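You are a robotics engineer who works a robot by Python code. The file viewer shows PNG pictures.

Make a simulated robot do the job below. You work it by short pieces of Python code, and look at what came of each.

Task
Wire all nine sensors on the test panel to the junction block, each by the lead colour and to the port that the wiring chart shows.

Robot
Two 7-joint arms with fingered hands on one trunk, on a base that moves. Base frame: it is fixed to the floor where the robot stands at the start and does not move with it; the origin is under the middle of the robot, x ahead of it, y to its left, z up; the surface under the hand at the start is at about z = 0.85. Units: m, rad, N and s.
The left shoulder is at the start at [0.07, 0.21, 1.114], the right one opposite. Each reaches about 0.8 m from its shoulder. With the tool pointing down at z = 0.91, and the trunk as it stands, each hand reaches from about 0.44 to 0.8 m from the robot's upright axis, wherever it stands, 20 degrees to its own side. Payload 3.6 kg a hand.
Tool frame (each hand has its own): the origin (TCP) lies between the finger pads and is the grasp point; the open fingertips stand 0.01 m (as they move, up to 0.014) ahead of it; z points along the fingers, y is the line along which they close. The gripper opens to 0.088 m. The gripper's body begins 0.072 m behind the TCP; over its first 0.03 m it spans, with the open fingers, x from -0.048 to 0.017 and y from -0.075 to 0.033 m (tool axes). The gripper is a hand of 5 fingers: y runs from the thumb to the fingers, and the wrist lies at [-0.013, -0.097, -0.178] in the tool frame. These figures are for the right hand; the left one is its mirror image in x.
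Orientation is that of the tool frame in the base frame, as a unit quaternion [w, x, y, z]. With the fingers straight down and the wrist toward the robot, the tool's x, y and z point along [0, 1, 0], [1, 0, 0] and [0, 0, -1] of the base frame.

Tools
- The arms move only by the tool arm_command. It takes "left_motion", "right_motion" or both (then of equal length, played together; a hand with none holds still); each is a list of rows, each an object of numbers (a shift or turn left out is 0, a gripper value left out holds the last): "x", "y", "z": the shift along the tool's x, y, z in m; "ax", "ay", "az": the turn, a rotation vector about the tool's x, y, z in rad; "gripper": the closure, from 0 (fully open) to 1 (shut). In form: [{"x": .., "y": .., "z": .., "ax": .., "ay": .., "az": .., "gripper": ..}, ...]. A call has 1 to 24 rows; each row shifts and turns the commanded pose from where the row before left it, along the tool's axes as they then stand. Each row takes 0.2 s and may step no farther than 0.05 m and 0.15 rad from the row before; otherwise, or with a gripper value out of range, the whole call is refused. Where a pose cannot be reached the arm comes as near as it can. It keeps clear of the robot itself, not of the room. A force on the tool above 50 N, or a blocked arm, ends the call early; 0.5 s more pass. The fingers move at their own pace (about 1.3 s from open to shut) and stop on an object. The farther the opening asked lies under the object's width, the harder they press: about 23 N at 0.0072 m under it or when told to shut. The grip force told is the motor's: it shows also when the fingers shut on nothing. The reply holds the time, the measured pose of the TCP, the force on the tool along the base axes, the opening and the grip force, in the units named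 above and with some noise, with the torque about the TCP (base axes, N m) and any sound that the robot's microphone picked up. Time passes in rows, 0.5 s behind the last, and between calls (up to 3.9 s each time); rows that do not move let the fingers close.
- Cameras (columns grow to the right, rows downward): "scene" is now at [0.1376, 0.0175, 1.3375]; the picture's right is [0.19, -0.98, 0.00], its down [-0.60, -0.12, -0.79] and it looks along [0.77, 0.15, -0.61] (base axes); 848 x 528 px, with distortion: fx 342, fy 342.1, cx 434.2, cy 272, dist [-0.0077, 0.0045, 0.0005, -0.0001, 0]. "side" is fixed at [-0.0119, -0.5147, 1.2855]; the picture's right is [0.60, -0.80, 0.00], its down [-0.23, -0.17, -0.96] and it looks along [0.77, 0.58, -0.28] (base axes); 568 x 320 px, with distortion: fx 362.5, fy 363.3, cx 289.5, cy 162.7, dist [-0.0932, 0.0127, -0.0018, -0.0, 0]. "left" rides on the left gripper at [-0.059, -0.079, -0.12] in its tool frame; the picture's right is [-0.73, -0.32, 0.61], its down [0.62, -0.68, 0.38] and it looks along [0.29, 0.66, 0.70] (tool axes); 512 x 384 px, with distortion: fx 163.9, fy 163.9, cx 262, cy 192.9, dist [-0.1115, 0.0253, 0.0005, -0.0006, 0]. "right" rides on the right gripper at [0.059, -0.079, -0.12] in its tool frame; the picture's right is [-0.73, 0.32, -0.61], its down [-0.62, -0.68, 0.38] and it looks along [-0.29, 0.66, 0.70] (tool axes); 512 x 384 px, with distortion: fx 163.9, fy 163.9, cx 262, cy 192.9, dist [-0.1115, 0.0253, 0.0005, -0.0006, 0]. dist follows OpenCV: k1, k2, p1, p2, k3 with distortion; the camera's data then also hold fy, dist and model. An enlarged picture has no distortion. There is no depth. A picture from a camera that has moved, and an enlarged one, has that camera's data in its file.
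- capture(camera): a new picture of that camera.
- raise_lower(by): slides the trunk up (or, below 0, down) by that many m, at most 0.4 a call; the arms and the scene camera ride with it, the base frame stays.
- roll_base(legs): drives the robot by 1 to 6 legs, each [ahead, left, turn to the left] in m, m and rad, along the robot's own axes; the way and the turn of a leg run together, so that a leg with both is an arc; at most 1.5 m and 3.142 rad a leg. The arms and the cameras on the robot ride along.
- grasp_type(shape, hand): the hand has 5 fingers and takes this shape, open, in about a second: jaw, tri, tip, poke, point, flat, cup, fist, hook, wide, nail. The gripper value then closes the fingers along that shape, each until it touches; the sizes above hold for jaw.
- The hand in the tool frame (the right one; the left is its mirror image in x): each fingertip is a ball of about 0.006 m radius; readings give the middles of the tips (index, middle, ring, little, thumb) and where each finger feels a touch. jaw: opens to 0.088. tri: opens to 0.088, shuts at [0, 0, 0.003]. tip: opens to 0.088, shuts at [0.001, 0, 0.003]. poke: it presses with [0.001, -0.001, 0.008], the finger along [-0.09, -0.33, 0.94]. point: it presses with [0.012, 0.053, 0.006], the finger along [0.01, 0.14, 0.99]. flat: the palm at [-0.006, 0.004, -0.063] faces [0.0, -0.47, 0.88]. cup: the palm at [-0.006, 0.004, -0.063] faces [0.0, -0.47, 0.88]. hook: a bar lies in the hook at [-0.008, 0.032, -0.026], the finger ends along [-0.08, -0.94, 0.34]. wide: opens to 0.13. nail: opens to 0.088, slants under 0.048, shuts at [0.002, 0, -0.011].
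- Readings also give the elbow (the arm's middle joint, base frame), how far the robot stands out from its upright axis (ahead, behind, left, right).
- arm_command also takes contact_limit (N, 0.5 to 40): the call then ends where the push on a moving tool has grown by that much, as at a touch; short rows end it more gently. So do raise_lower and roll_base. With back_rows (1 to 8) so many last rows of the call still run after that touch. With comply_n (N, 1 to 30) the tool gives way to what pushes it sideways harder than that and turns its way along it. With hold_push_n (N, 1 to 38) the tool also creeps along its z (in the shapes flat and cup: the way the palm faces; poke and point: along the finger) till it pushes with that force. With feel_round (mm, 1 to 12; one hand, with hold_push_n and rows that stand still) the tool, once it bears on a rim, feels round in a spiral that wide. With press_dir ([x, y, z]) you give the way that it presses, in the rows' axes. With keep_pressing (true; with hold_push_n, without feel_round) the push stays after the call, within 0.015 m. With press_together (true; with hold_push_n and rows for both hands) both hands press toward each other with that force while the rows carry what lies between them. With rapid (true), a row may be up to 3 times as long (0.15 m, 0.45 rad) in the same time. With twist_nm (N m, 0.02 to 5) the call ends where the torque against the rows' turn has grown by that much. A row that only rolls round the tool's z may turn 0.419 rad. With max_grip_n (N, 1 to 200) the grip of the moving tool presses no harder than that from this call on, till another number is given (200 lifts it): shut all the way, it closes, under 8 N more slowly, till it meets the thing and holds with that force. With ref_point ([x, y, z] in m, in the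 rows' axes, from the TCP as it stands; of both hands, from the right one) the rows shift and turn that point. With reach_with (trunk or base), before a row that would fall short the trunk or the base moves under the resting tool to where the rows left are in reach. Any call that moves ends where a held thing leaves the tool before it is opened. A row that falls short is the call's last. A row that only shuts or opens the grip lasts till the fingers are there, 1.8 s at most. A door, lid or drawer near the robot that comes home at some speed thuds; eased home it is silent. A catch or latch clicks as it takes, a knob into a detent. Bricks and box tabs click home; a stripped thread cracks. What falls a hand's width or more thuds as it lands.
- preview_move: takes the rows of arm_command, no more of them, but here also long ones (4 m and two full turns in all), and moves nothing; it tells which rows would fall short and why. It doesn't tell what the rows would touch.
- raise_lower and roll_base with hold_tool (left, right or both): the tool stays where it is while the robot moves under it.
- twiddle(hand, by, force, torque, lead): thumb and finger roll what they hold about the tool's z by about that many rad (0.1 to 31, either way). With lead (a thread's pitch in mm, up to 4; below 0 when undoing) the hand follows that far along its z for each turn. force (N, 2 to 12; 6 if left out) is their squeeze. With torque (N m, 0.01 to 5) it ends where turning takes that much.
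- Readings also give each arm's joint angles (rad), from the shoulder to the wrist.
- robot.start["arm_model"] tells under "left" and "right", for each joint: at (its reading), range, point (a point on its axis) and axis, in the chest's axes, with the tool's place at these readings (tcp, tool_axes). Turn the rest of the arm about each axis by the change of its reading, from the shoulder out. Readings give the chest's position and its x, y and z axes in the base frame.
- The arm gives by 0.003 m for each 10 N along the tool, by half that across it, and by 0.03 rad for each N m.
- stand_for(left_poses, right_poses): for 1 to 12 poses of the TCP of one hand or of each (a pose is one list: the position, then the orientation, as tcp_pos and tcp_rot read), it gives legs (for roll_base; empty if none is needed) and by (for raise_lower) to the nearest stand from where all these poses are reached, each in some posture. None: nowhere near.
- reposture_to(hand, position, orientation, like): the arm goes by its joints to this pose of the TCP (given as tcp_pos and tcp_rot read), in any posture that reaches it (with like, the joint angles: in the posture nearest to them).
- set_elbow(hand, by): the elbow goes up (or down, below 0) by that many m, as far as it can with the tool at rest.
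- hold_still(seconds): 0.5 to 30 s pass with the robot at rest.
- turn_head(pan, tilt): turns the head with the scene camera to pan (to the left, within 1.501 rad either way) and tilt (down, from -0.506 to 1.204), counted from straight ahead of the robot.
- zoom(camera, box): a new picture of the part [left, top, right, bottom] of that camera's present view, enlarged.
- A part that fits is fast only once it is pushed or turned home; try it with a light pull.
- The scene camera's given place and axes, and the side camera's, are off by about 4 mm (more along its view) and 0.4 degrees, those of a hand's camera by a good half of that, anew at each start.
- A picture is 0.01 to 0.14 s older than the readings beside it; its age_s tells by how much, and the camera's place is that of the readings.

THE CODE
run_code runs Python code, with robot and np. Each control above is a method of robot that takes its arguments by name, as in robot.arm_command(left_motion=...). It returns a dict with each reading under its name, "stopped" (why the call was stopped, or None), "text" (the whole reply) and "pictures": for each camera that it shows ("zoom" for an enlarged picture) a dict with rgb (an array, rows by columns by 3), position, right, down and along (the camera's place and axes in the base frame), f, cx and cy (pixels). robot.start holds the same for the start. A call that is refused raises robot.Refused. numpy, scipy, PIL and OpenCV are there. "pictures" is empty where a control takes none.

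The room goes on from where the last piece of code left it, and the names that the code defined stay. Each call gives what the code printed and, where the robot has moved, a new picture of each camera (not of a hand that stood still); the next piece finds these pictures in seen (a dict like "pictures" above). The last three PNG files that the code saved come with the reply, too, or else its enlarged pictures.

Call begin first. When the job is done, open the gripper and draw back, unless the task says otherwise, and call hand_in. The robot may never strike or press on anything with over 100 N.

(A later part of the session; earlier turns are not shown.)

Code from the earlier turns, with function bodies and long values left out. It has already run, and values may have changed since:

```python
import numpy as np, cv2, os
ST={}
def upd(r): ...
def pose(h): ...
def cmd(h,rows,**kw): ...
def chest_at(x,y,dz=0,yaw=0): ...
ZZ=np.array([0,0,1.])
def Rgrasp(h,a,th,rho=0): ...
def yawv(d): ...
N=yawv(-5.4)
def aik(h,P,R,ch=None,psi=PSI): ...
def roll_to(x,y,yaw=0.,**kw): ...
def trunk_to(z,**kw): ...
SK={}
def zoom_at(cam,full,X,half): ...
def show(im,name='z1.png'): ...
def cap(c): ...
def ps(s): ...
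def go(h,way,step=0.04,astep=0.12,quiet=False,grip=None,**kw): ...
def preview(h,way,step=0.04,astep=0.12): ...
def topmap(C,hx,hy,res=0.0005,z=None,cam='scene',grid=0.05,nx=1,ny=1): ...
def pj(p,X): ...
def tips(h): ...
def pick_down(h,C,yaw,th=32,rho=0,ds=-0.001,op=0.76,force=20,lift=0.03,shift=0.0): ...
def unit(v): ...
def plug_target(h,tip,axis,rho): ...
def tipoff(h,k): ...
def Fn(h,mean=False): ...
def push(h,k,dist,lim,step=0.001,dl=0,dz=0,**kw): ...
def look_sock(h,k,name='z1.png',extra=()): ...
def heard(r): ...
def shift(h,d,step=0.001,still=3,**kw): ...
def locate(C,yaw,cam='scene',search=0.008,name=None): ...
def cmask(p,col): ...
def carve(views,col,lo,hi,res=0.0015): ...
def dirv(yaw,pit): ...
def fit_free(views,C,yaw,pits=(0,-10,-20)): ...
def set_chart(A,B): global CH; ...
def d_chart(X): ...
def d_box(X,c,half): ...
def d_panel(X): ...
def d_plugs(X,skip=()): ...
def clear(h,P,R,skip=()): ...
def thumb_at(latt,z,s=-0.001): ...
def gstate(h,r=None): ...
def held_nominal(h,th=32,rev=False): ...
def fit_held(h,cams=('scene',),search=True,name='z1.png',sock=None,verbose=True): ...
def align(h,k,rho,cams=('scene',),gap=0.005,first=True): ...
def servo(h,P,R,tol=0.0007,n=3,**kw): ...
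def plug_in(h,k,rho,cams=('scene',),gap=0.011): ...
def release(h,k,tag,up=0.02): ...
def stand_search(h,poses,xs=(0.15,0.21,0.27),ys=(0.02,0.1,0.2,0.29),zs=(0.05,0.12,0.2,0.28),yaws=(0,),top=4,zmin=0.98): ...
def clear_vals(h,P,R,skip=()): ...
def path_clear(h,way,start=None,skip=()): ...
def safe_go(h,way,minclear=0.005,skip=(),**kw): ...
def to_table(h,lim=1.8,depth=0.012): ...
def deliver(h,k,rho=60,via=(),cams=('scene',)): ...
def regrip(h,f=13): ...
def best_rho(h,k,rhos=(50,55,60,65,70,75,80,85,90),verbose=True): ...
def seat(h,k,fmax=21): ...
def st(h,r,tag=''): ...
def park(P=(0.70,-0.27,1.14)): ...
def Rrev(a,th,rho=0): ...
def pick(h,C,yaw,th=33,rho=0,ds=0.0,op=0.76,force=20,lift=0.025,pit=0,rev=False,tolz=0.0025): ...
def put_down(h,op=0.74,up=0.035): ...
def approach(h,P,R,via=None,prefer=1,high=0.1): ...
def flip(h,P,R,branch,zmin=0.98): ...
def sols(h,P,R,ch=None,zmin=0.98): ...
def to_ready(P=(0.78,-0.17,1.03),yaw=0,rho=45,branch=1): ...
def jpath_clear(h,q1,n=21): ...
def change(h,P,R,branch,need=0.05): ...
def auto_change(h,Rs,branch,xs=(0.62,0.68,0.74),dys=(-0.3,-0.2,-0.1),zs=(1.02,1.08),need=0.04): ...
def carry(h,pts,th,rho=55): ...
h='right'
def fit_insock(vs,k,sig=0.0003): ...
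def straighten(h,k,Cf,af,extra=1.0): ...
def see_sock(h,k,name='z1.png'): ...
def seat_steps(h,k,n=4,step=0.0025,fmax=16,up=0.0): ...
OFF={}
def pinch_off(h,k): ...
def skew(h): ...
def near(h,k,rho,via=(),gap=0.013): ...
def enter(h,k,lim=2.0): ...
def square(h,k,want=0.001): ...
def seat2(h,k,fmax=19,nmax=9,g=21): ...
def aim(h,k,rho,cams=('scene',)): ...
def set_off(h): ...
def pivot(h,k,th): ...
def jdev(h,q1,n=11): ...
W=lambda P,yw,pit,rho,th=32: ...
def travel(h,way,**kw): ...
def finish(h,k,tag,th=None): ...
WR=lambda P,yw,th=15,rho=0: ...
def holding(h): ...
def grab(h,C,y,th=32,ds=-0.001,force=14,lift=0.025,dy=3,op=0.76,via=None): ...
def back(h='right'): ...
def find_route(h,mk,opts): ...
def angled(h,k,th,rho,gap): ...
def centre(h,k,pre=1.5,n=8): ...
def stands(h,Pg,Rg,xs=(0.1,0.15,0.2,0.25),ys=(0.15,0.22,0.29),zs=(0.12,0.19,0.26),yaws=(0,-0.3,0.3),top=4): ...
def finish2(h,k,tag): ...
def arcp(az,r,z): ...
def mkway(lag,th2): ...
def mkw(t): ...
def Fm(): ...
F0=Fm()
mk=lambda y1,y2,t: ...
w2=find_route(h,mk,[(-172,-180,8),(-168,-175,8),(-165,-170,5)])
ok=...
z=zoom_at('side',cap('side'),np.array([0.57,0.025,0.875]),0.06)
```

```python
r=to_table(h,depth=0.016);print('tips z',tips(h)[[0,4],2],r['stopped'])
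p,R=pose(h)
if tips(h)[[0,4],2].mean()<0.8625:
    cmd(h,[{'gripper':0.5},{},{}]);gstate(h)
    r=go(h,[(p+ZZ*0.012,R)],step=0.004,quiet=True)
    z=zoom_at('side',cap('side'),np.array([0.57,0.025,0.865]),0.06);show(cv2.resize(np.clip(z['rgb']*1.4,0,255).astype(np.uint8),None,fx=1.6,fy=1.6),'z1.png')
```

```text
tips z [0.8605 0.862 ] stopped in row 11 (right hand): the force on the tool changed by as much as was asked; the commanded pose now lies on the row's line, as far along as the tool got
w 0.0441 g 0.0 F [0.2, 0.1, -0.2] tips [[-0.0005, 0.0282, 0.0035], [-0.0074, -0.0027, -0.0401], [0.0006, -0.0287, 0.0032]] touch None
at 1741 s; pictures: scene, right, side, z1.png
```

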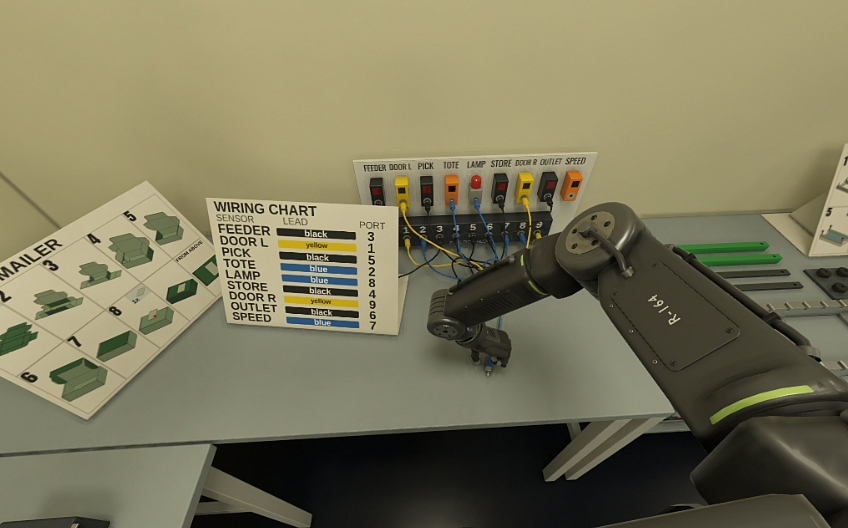

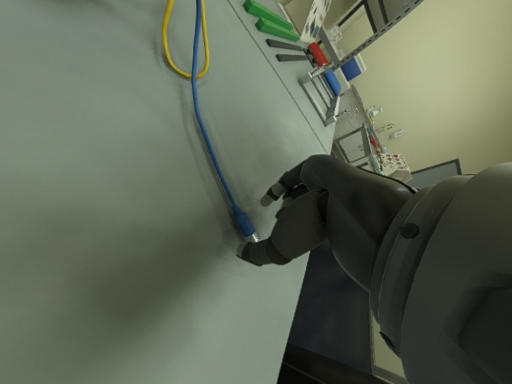

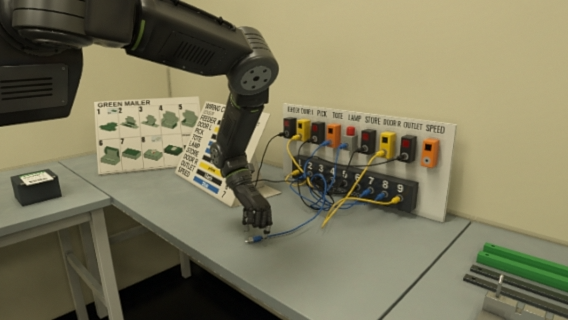

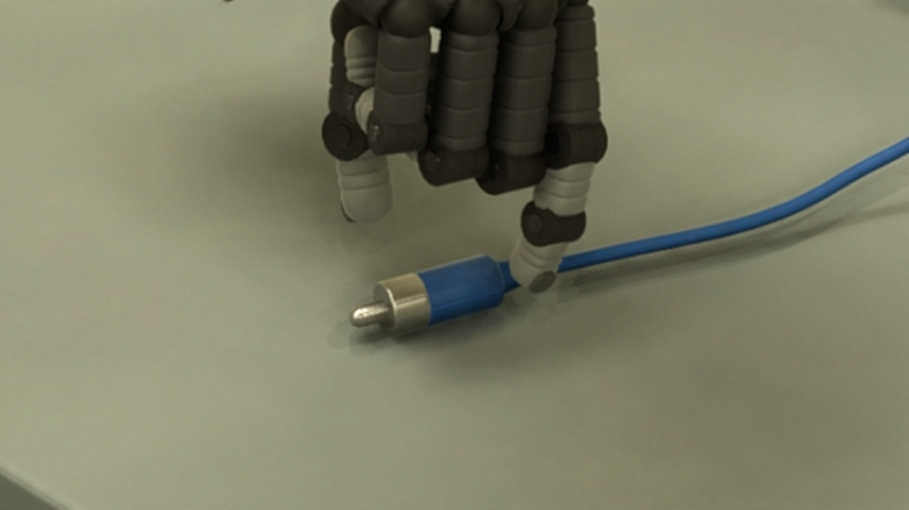

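```python
p,R=pose(h)
r=safe_go(h,[(p+ZZ*0.06,R),W([0.57,-0.08,1.02],30,0,0,5),W([0.58,-0.16,1.06],70,0,0,15)],quiet=True);print(r and r['ok'])
C,y,s,im=locate([0.562,0.03],165,name='z1.png',search=0.012)
Rg=Rgrasp(h,yawv(y+3),31,0);Pg=C-Rg@np.array([0,0,0.0026])
stands(h,Pg,Rg,xs=(0.11,0.16,0.21,0.25),ys=(0.06,0.13,0.2,0.27),zs=(0.12,0.19,0.26),yaws=(0,),top=7)
show(topmap([0.72,-0.07],0.2,0.2,res=0.0005,nx=2,ny=2),'z2.png')
```

```text
True
plug scene [0.5664 0.022 ] yaw 157.1 score 33
   - ((0.25, 0.06, 0.26, 0), '[ 0.8  0.6 -1.7  1.5  2.  -0.6 -0.7] m0.83 psi90')
   - ((0.25, 0.06, 0.19, 0), '[ 0.9  0.7 -1.7  1.7  1.8 -0.6 -0.5] m0.80 psi90')
   - ((0.25, 0.13, 0.19, 0), '[ 1.   0.9 -1.8  1.7  2.  -0.6 -0.7] m0.78 psi100')
   - ((0.21, 0.06, 0.19, 0), '[ 1.   0.6 -1.8  1.6  2.  -0.6 -0.6] m0.78 psi95')
   - ((0.21, 0.06, 0.26, 0), '[ 0.8  0.5 -1.7  1.3  2.1 -0.7 -0.8] m0.75 psi90')
   - ((0.21, 0.06, 0.12, 0), '[ 1.2  0.7 -1.8  1.8  2.  -0.7 -0.4] m0.74 psi95')
   - ((0.25, 0.13, 0.26, 0), '[ 0.7  0.8 -1.6  1.5  2.  -0.7 -0.9] m0.73 psi95')
   + ((0.25, 0.13, 0.26, 0), '[ 0.8  0.8 -1.7  1.5 -1.   0.6  2.2] m0.78 psi100')
   + ((0.21, 0.06, 0.26, 0), '[ 0.9  0.5 -1.8  1.3 -1.   0.6  2.2] m0.76 psi95')
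   + ((0.21, 0.13, 0.26, 0), '[ 0.9  0.7 -1.8  1.3 -0.8  0.7  2. ] m0.72 psi105')
   + ((0.25, 0.2, 0.19, 0), '[ 1.   1.  -1.9  1.7 -0.9  0.7  2.1] m0.71 psi110')
   + ((0.25, 0.2, 0.26, 0), '[ 0.8  0.9 -1.8  1.4 -0.8  0.7  1.9] m0.70 psi110')
   + ((0.21, 0.13, 0.19, 0), '[ 1.   0.8 -1.8  1.6 -1.   0.7  2.3] m0.68 psi100')
   + ((0.16, 0.06, 0.26, 0), '[ 1.   0.4 -1.8  1.  -0.7  0.7  2.1] m0.68 psi100')
at 1745 s; pictures: scene, right, side, z1.png, z2.png
```

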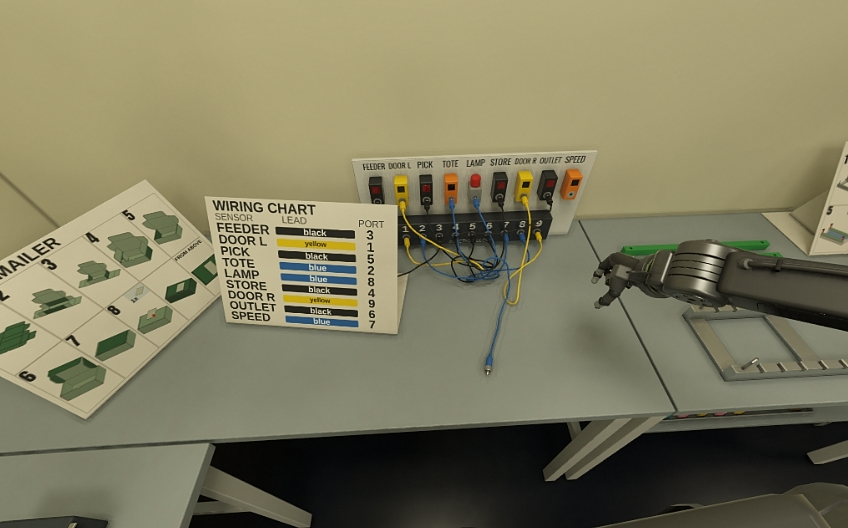

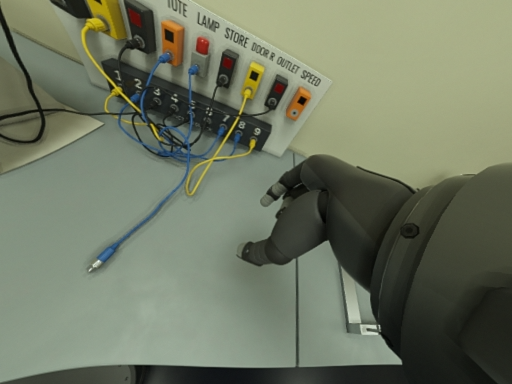

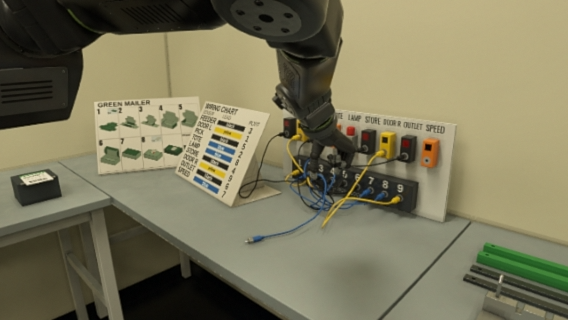

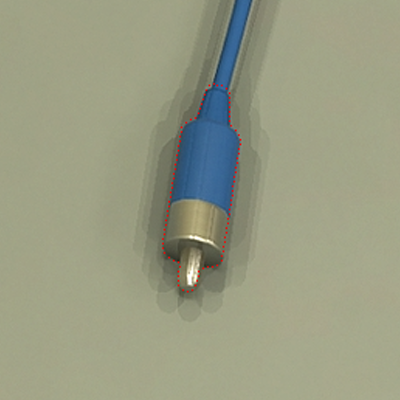

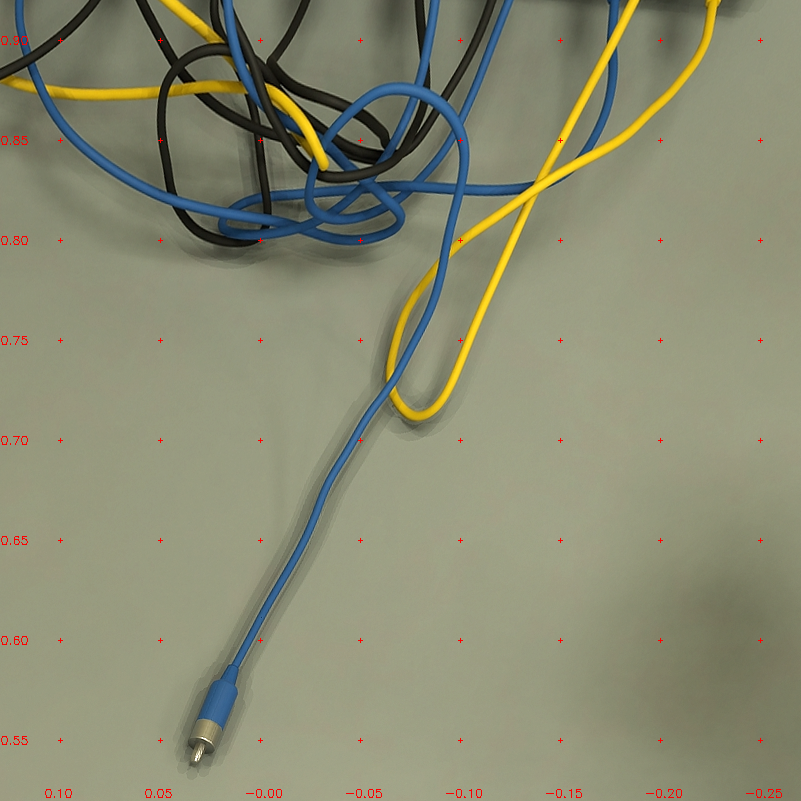

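```python
held_nominal(h,18,False)
Pt,Rt=plug_target(h,SK['SPEED']+N*0.005,N,62)
for b in ((0.24,0.06,0.22),(0.24,0.11,0.22),(0.25,0.08,0.25)): print(b,ps(sols(h,Pt,Rt,chest_at(*b))))
roll_to(0.245,0.08);trunk_to(1.335)
C,y,s,im=locate(C,y,name='z2.png')
Rg=Rgrasp(h,yawv(y+3),31,0);Pg=C-Rg@np.array([0,0,0.0026])
via=[W([0.64,-0.18,1.04],105,0,0,25),W([0.59,-0.06,1.0],140,0,0,30),(Pg+ZZ*0.08,Rg)]
ok=s>25 and grab(h,C,y,th=31,via=via);print(ok,ST['right_joint angles'])
if ok: o=fit_held(h,('scene',))
```

```text
(0.24, 0.06, 0.22) [ 1.5  0.8 -2.   0.9  2.3 -0.9  1.7] m0.55 psi115 | [ 1.5  0.8 -2.   0.9 -0.8  0.9 -1.4] m0.55 psi115
(0.24, 0.11, 0.22) [ 1.4  0.8 -2.   0.7  2.4 -1.   1.6] m0.44 psi115 | [ 1.5  0.8 -2.1  0.7 -0.7  1.  -1.6] m0.46 psi119
(0.25, 0.08, 0.25) [ 1.4  0.8 -2.   0.9  2.3 -0.9  1.6] m0.54 psi115 | [ 1.4  0.8 -2.   0.9 -0.8  0.9 -1.5] m0.56 psi115
base [ 0.2459  0.0797 -0.001 ] chest [0.2475, 0.0781, 1.3467] None
chest [0.2476, 0.0782, 1.3384] None
plug scene [0.5669 0.0219] yaw 156.9 score 35
t=1753.3 stopped=None
 right pos [0.5726 0.0244 0.8899] F [0.2, -0.3, 0.3] T [0.03, -0.02, -0.01] w 0.0211 g 0.1 q [ 1.09  0.72 -1.94  1.71  2.07 -0.49 -0.63] elb [ 0.53 -0.32  1.21]
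 EX: right joints allow a turn about the tool's z of: [0.175, -1.396]
  err 0.0050 m 0.003 rad
False [1.086, 0.721, -1.943, 1.709, 2.068, -0.489, -0.634]
at 1753 s; pictures: scene, right, left, side, z2.png
```

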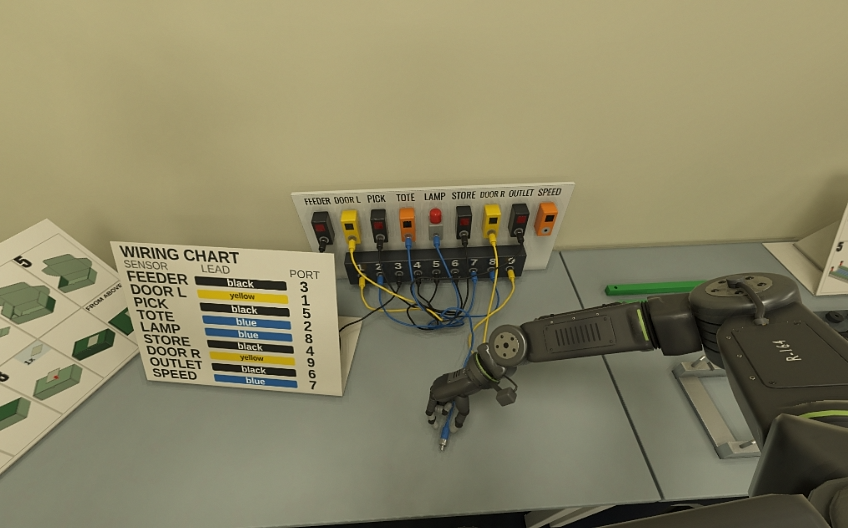

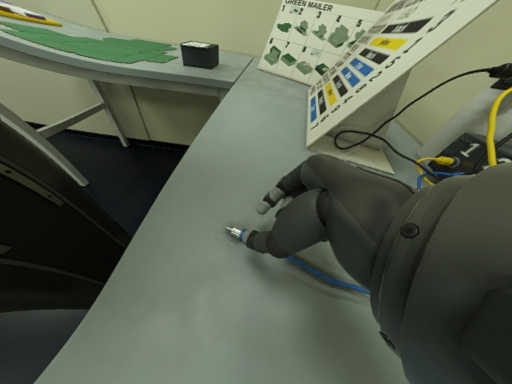

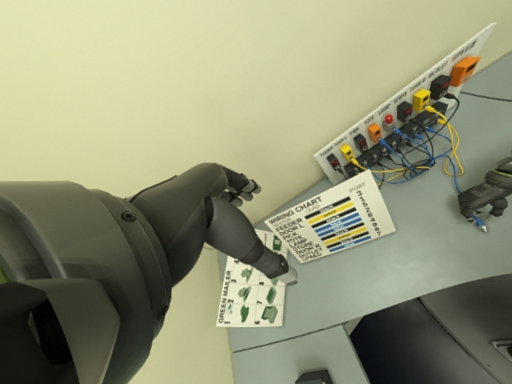

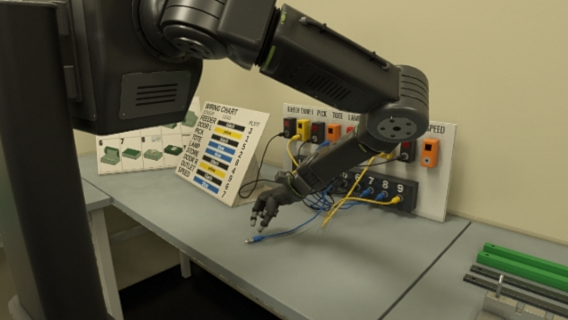

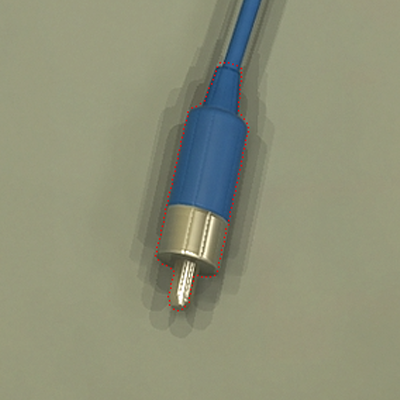

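```python
ok=pick(h,C+yawv(y)*(-0.001),y+3,th=31,force=14,lift=0.025,op=0.76);print(ok,ST['right_joint angles'])
if ok: o=fit_held(h,('scene',))
```

```text
down: tips z [0.8575 0.859 ] mid-plug mm (along,lat,z) [-0.3  0.9  1.2] F [0.2, 0.4, 2.1] touch [[-0.0045, 0.0182, 0.0092], None, None, None, [-0.0044, -0.0182, 0.0096]]
w 0.0109 g 6.4 F [-0.3, 0.1, 0.6] tips [[0.0015, 0.0091, 0.0025], [-0.0077, -0.0035, -0.0434], [-0.0005, -0.0125, 0.0019]] touch [[0.0011, 0.0054, 0.0026], None, [0.0006, -0.0078, 0.0018]]
True [1.052, 0.728, -1.916, 1.7, 2.044, -0.501, -0.635]
held c [ 0.0004 -0.0006  0.0051] tilt 36.5 side 1.3 scores [26.3, 29.2] w 0.0100 g 6.4 F [-0.  -0.1 -0.3]
at 1762 s; pictures: scene, right, side, z1.png
```

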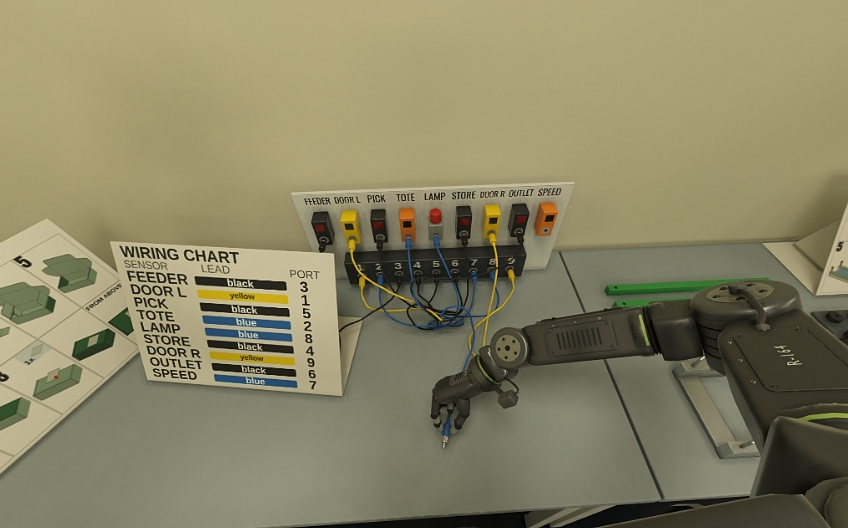

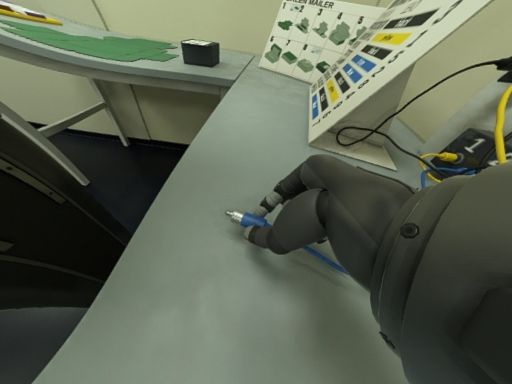

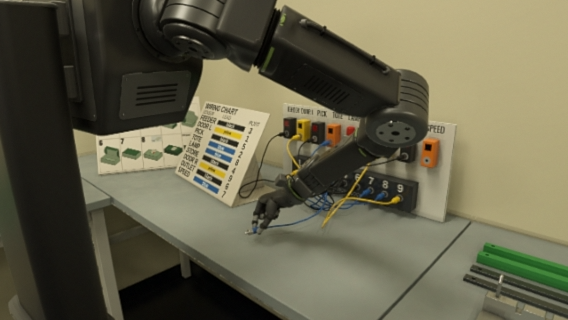

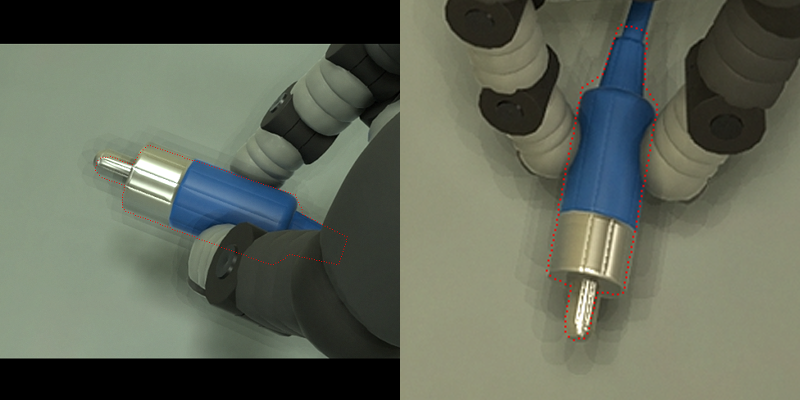

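```python
way=[W([0.595,-0.005,0.96],145,12,0),W([0.64,-0.05,1.05],112,22,0),W([0.68,-0.10,1.09],78,25,12),W([0.72,-0.15,1.09],42,20,32),W([0.77,-0.21,1.065],10,10,55)]
print(preview(h,way)[:300]);print(path_clear(h,way))
ok=travel(h,way);print(ok,ST['right_joint angles'])
if ok: o=fit_held(h,('scene',))
z=zoom_at('scene',cap('scene'),np.array([0.82,-0.12,0.96]),0.18);show(np.clip(z['rgb']*1.4,0,255).astype(np.uint8),'z2.png')
```

```text
every row is in reach
right fingertips at the last pose, as now bent (base frame): [[0.773, -0.213, 1.057], [0.739, -0.245, 1.082], [0.724, -0.245, 1.079], [0.713, -0.245, 1.077], [0.767, -0.202, 1.073]]
[0.1842 0.1305 0.0929 0.0348]
 [ 0.595 -0.006  0.959] F [-0.5, -0.3, 0.6] w 0.0108 g 6.8  []
 [ 0.64  -0.049  1.05 ] F [0.2, 0.1, -0.4] w 0.0108 g 6.0  []
 [ 0.682 -0.098  1.089] F [0.1, -0.3, 0.0] w 0.0102 g 6.4  []
PREVIEW: right hand would fall short: row 1, 2, 3, 4, 5, 6 (row 1: joint 3, 5 at its end (1 is at the shoulder); short by 0.011 m and 0.105 rad; another posture of the arm reaches the last pose; with reach_with the robot looks for a place from which the rows are in reach)
False [1.972, 1.292, -2.583, 2.196, 2.777, 0.113, -0.075]
at 1767 s; pictures: scene, right, side, z2.png
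```

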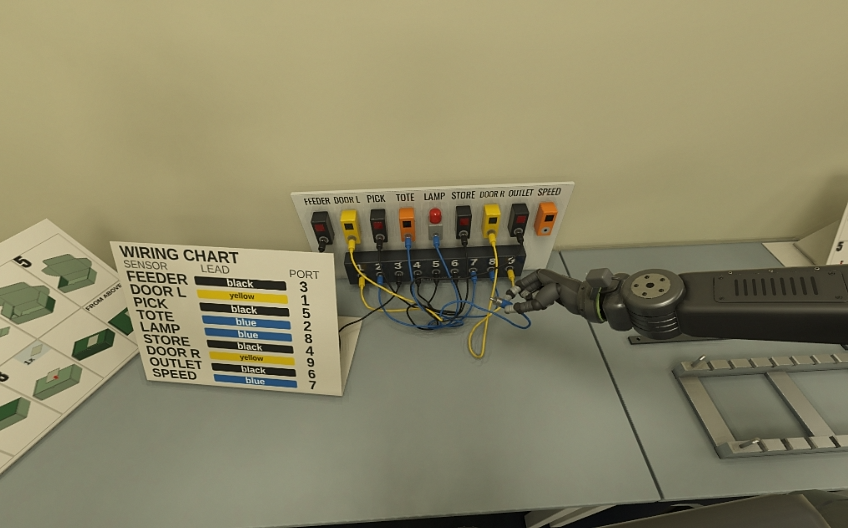

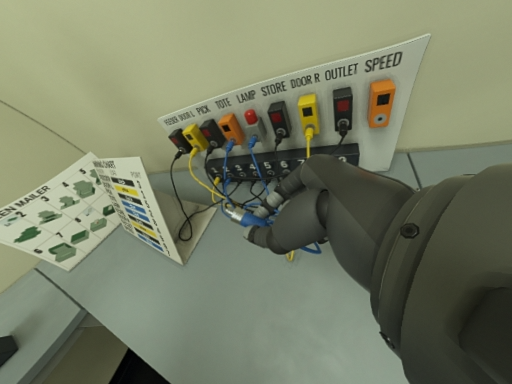

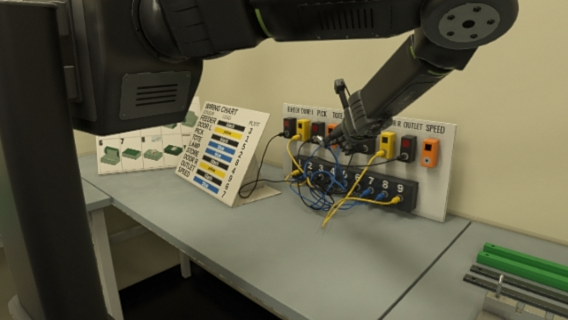

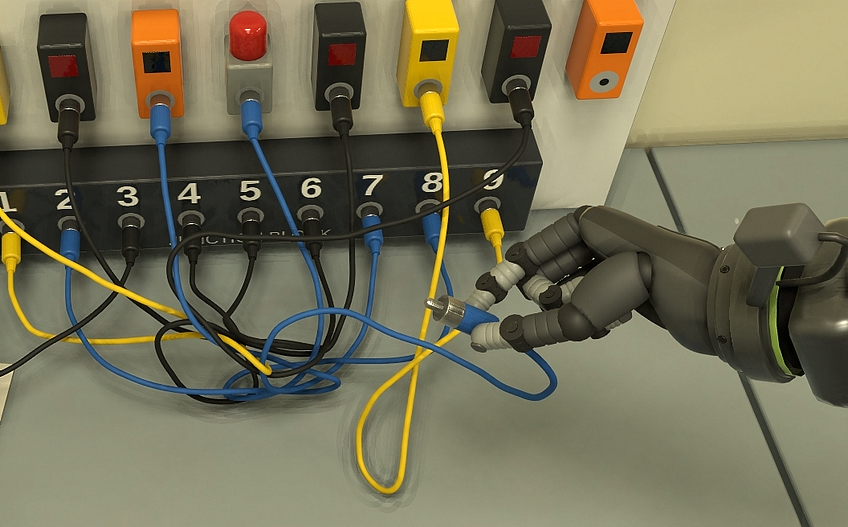

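```python
print(ST['right_elbow'] if 'right_elbow' in ST else [k for k in ST if 'elb' in k])
p,R=pose(h)
Q,m,EL,PS=aik(h,p,R,None)
for q_,m_,e_,s_ in list(zip(Q,m,EL,PS)):
    if q_[5]<0 and 60<np.degrees(s_)<140 and q_[2]<-0.6 and q_[0]>0.2: print(np.round(q_,2),round(m_,2),np.round(e_,2),int(np.degrees(s_)))
for w in ([W([0.66,-0.07,1.07],100,20,0)],[W([0.66,-0.07,1.07],100,20,0),W([0.66,-0.07,1.07],105,0,0)],[W([0.68,-0.1,1.08],85,0,0)]):
    print(preview(h,w)[:200])
```

```text
[0.4144, -0.4236, 1.3556]
[ 0.33  1.33 -0.75  2.19  1.19 -0.36  1.31] 0.32 [ 0.36 -0.43  1.26] 90
[ 0.62  1.38 -1.07  2.19  1.13 -0.29  1.41] 0.32 [ 0.37 -0.43  1.28] 95
[ 1.02  1.4  -1.52  2.19  1.03 -0.22  1.56] 0.32 [ 0.38 -0.43  1.3 ] 100
[ 1.45  1.39 -1.98  2.19  0.81 -0.16  1.82] 0.32 [ 0.4  -0.43  1.31] 105
[ 1.76  1.34 -2.33  2.19  0.35 -0.11  2.32] 0.24 [ 0.41 -0.43  1.33] 110
every row is in reach
right fingertips at the last pose, as now bent (base frame): [[0.666, -0.067, 1.07], [0.663, -0.114, 1.096], [0.664, -0.127, 1.089], [0.664, -0.137, 1.084], [0.645, -0.071, 1.07]
right hand would fall short: row 6, 7 (row 6: joint 3, 5 at its end (1 is at the shoulder); short by 0.001 m and 0.122 rad; another posture of the arm reaches the last pose; with reach_with the robot 
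right hand would fall short: row 1, 2, 3, 4, 5 (row 1: joint 3, 5 at its end (1 is at the shoulder); short by 0.002 m and 0.105 rad; another posture of the arm reaches the last pose; with reach_with t
at 1767 s; pictures: scene, side
```

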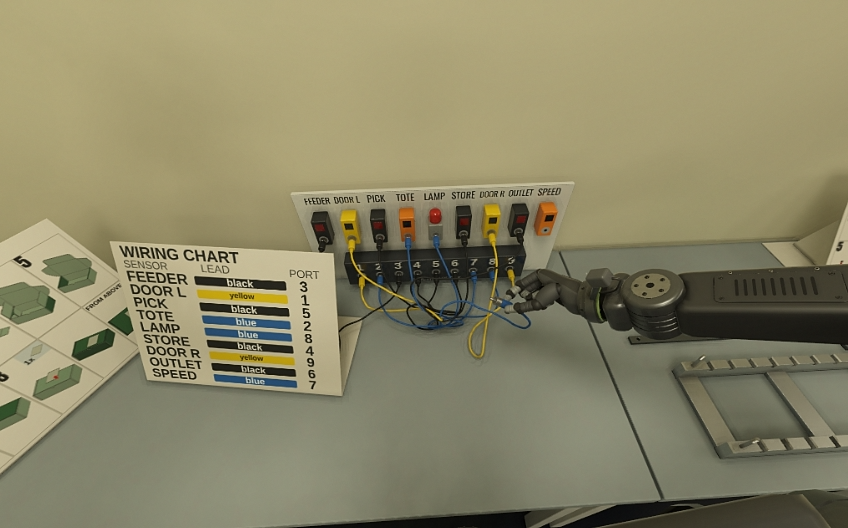

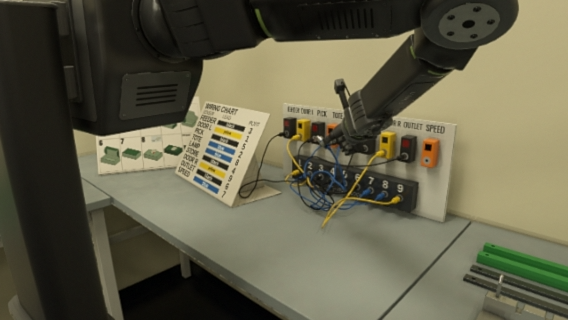

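```python
ok=travel(h,[W([0.66,-0.07,1.07],100,22,3),W([0.645,-0.05,1.05],125,16,0)]);print(ok,ST['right_joint angles'],ST['right_elbow'])
if ok and ST['right_joint angles'][5]<-0.1:
    r=upd(robot.set_elbow(hand='right',by=-0.07));print(r['stopped'],ST['right_joint angles'],ST['right_elbow']);gstate(h)
way=[W([0.66,-0.07,1.06],105,3,0),W([0.69,-0.11,1.08],75,3,5),W([0.725,-0.155,1.085],42,5,25),W([0.775,-0.21,1.065],10,5,52)]
print(preview(h,way)[:300]);print(path_clear(h,way))
```

```text
[ 0.657 -0.071  1.071] F [-0.7, 0.0, 0.2] w 0.0102 g 6.4  []
 [ 0.646 -0.049  1.051] F [0.4, 1.2, -1.0] w 0.0104 g 6.2  []
True [1.414, 1.15, -1.96, 1.96, 2.501, -0.445, -0.396] [0.4607, -0.3995, 1.2975]
None [0.74, 1.147, -1.145, 1.962, 2.026, -0.667, -0.049] [0.4246, -0.4032, 1.2318]
w 0.0104 g 5.9 F [-0.7, 0.2, 0.0] tips [[0.0015, 0.0091, 0.0025], [-0.007, -0.002, -0.0503], [0.0004, -0.0117, 0.002]] touch None
every row is in reach
right fingertips at the last pose, as now bent (base frame): [[0.779, -0.214, 1.056], [0.746, -0.246, 1.087], [0.731, -0.245, 1.085], [0.72, -0.245, 1.084], [0.774, -0.202, 1.073]]
[0.2494 0.1266 0.0883 0.1869]
at 1772 s; pictures: scene, right, side
```

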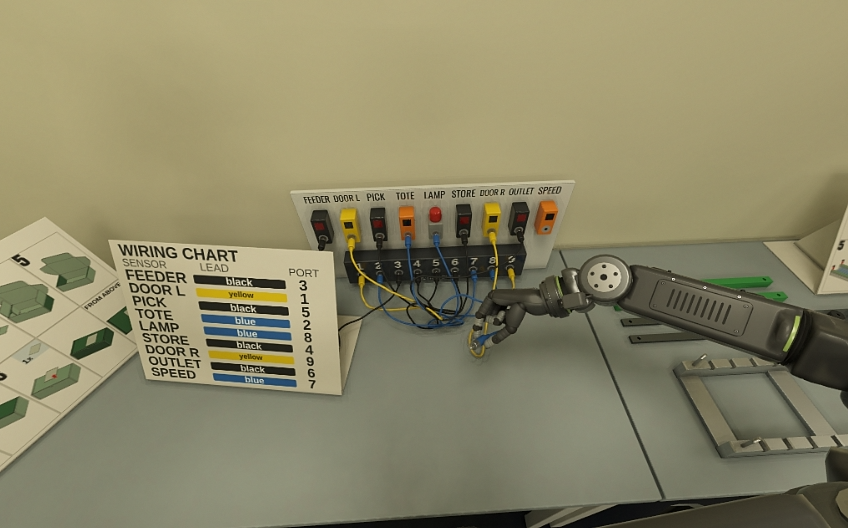

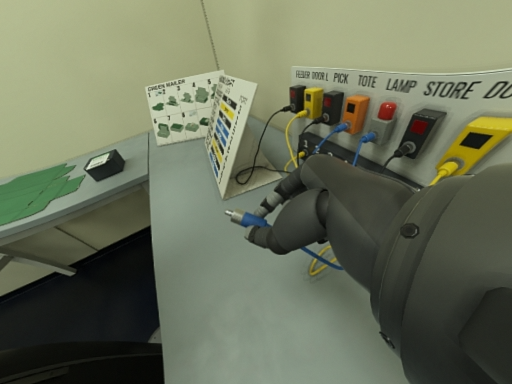

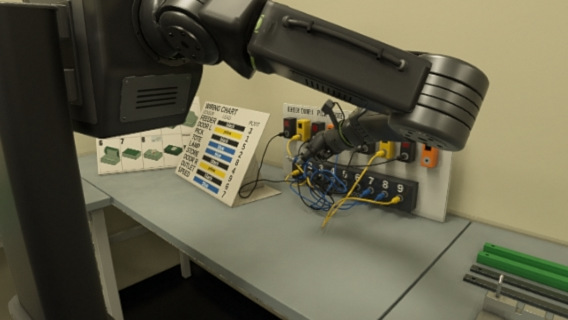

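```python
ok=travel(h,way);print(ok,ST['right_joint angles'])
if ok: o=fit_held(h,('scene',))
z=zoom_at('scene',cap('scene'),np.array([0.82,-0.12,0.96]),0.18);show(np.clip(z['rgb']*1.4,0,255).astype(np.uint8),'z2.png')
```

```text
[ 0.659 -0.07   1.059] F [-0.4, 1.2, 0.4] w 0.011 g 6.0  []
 [ 0.692 -0.111  1.08 ] F [-0.7, -0.6, -1.0] w 0.011 g 6.8  []
 [ 0.725 -0.156  1.086] F [-0.4, -0.9, 0.0] w 0.011 g 6.5  []
 [ 0.775 -0.209  1.063] F [-0.6, 0.5, 0.6] w 0.0094 g 6.7  []
True [0.719, 1.243, -0.925, 1.887, 1.232, -0.934, 2.372]
held c [ 0.0005 -0.0009  0.0036] tilt 23.0 side -0.5 scores [31.5, 39.5] w 0.0095 g 6.4 F [0.1 0.3 0. ]
at 1779 s; pictures: scene, right, side, z1.png, z2.png
```

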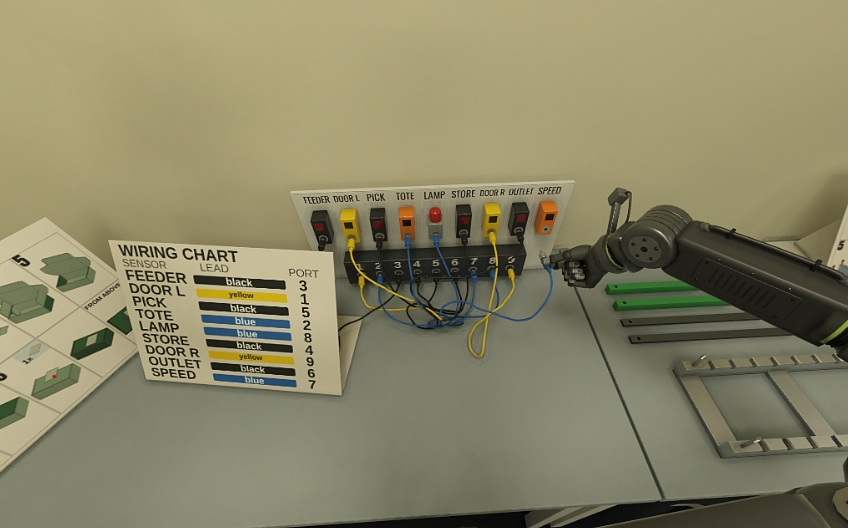

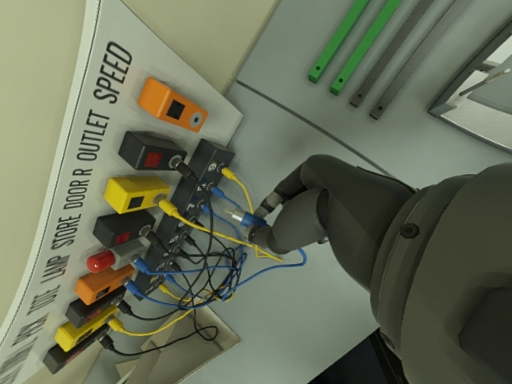

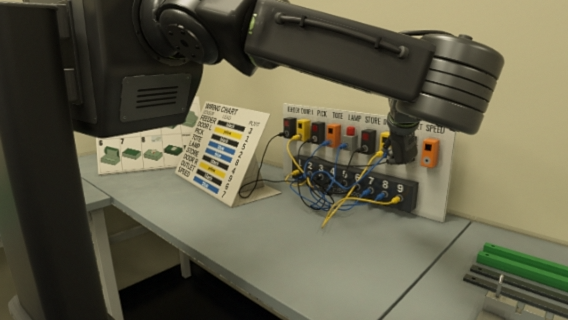

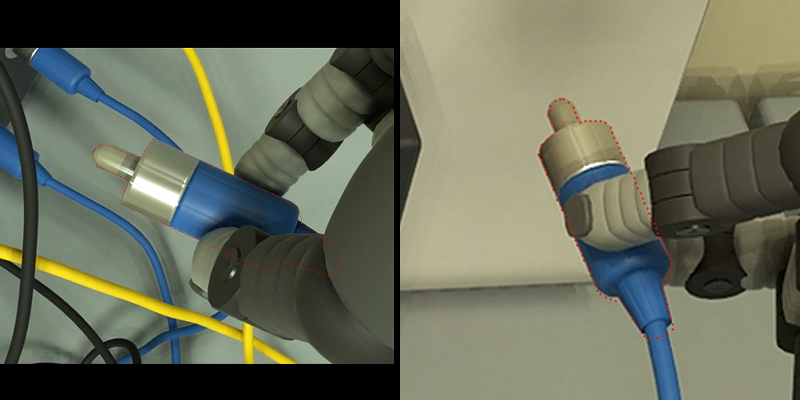

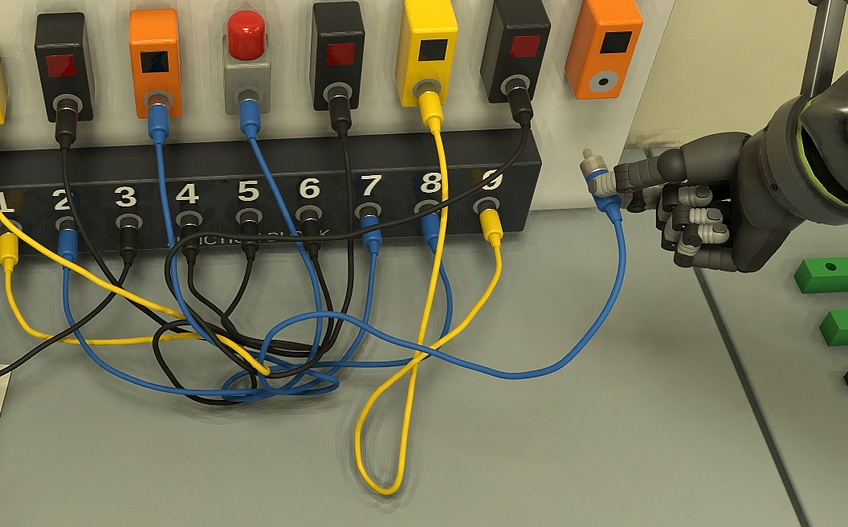

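```python
ok=near(h,'SPEED',60,via=[W([0.81,-0.255,1.035],0,0,58,25)]) and aim(h,'SPEED',60);print(ok,ST['right_joint angles'])
```

```text
held c [0.0015 0.0022 0.0038] tilt 18.1 side 6.6 scores [29.4, 22.2] w 0.0086 g 6.5 F [-0.1  0.2 -0.6]
   tip-socket mm: along -12.7 lat -3.9 z -3.1; axis lat -7.6 up -3.7 deg; socket seen right(-1.6,-0.3) scene(0.0,-0.1)
   chart 0.454(7) panel 0.025(7) plugs 0.074(7) table 0.150(9)
held c [0.0013 0.0006 0.0037] tilt 16.2 side -2.0 scores [33.3, 33.3] w 0.0091 g 6.1 F [-0.3  0.3 -0.3]
   tip-socket mm: along -6.6 lat 2.9 z 6.0; axis lat 2.5 up 8.6 deg; socket seen right(-1.8,0.9)
  pinch at s=-0.6 off [ 0.1 -1.1 -0.5] skew 4.4
False [0.89, 0.901, -0.88, 1.147, 1.496, -1.115, 1.857]
at 1785 s; pictures: scene, right, side, z1.png
```

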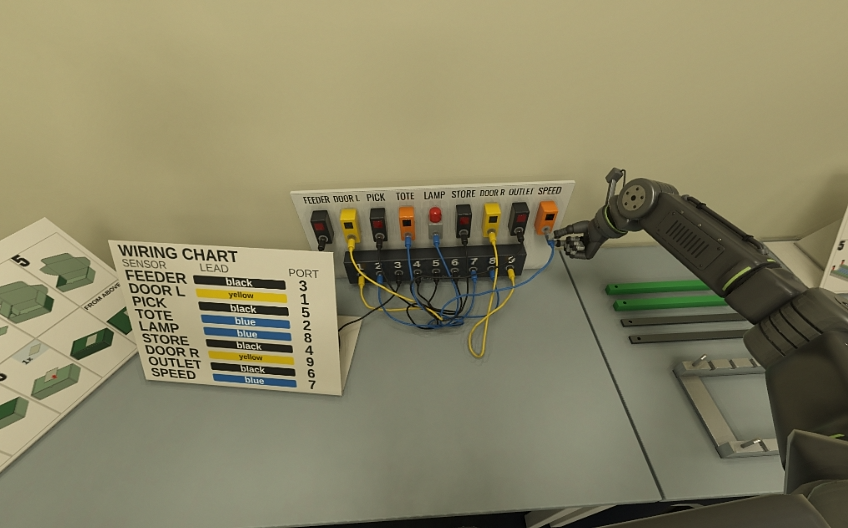

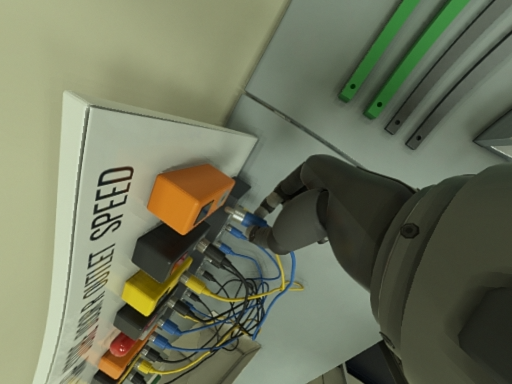

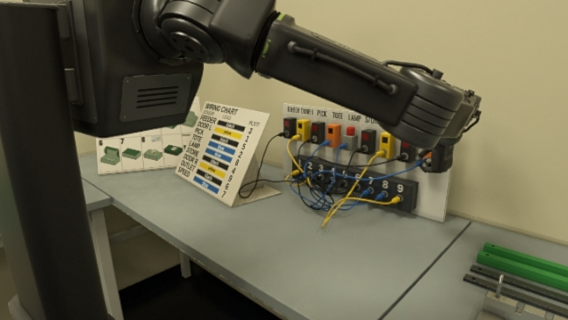

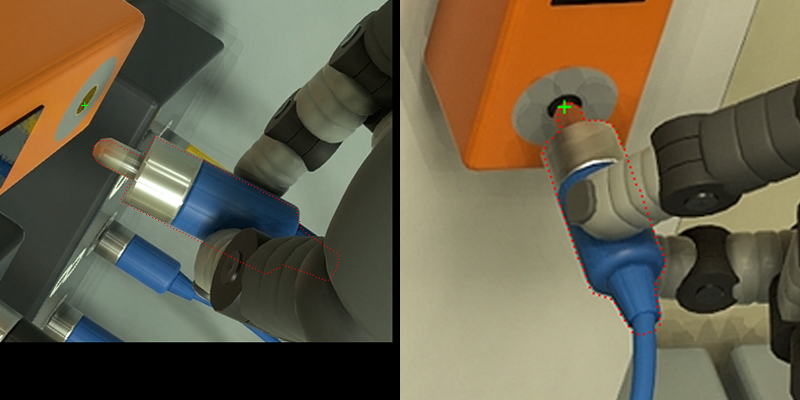

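```python
P,R1=plug_target(h,SK['SPEED']-N*0.007,N,60);print(clear(h,P+N*0.018,R1))
r=servo(h,P,R1,contact_limit=4)
o=fit_held(h,('scene',),sock='SPEED',search=False);s=set_off(h);print(s,OFF[h],skew(h))
```

```text
chart 0.456(7) panel 0.019(7) plugs 0.074(7) table 0.151(9)
held c [ 0.0009 -0.      0.0041] tilt 15.3 side 0.3 scores [35.6, 24.7] w 0.0087 g 6.4 F [-0.1  0.2 -0.4]
   tip-socket mm: along -7.5 lat -0.5 z -0.7; axis lat -1.8 up -1.6 deg; socket seen scene(-0.0,-0.2)
-0.0007435475184627238 [ 0.0004 -0.0006 -0.0013] 0.0018099220782213956
at 1788 s; pictures: scene, right, side, z1.png
```

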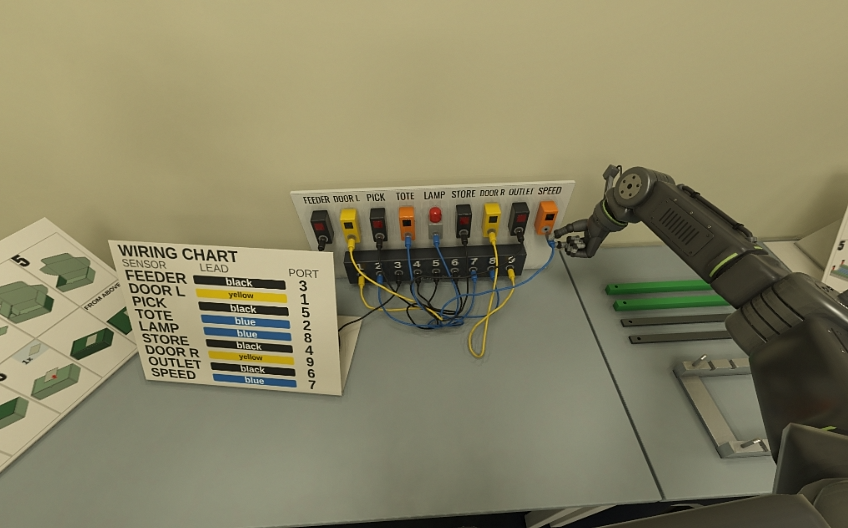

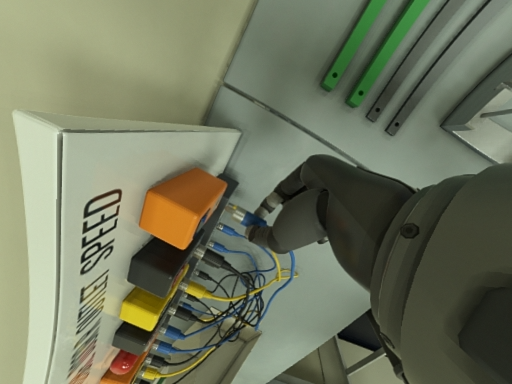

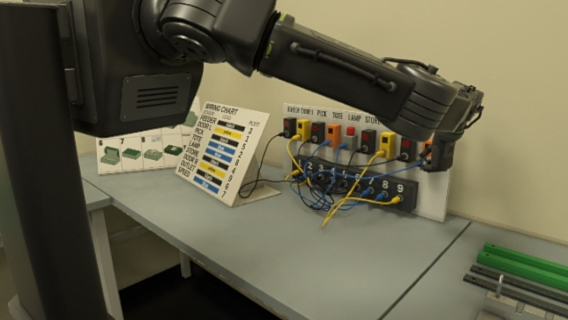

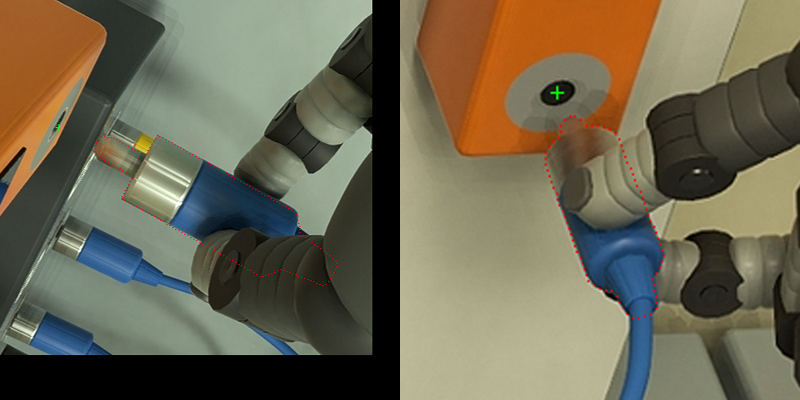

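```python
ok=finish2(h,'SPEED','B34');print(ok)
```

```text
enter [ 0.  -0.2 -0.6] [ 0.2 -0.1 -0.7] []
  enter [0.4 0.3 0.5] [-0.9 -0.4 -0.5] []
  enter [ 2.3  0.7 -0.2] [-2.2 -0.  -0.9] []
  centre [-28.9   0.1  -0.4] [-0.5  0.5  0.2]
in socket: depth 3.9 mm, yaw off 0.5, pitch -0.5, off 0.0 -0.3 score 59
  tips on plug [array([-1.6, -5.6, -8.7]), array([-2.2,  4.5, 10.4])]
  grip [-28.8  -0.3   0.1] [-0.6  0.3  0.1] skew -0.2 g 9.3
  seat [-27.   -0.2   0. ] [-2.5 -0.3 -0.7] skew 1.2 w 0.0072 g 9.2 []  
  seat [-26.   -0.3   0.4] [-4.2  0.5  0.4] skew 1.2 w 0.0068 g 21.5 []  
  seat [-24.8  -0.4   0.5] [-6.5 -0.1  0.3] skew 1.9 w 0.0066 g 21.3 []  
  seat [-24.3  -0.7  -0.6] [-8.3 -0.4  0.4] skew 1.9 w 0.0063 g 21.5 []  
  seat [-23.6   0.4  -0.8] [-11.   -0.6   0.3] skew 1.8 w 0.0063 g 21.6 []  
  seat [-18.4   0.9  -0.7] [-9.  -0.5  0. ] skew 0.9 w 0.0062 g 21.1 ['heard: snap']  
snap True
pull test [(np.float64(13.2), -4.1, []), (np.float64(12.9), -2.7, []), (np.float64(12.4), 0.3, []), (np.float64(10.8), 3.7, [])]
True
at 1813 s; pictures: scene, right, side, z1.png, z2.png
```

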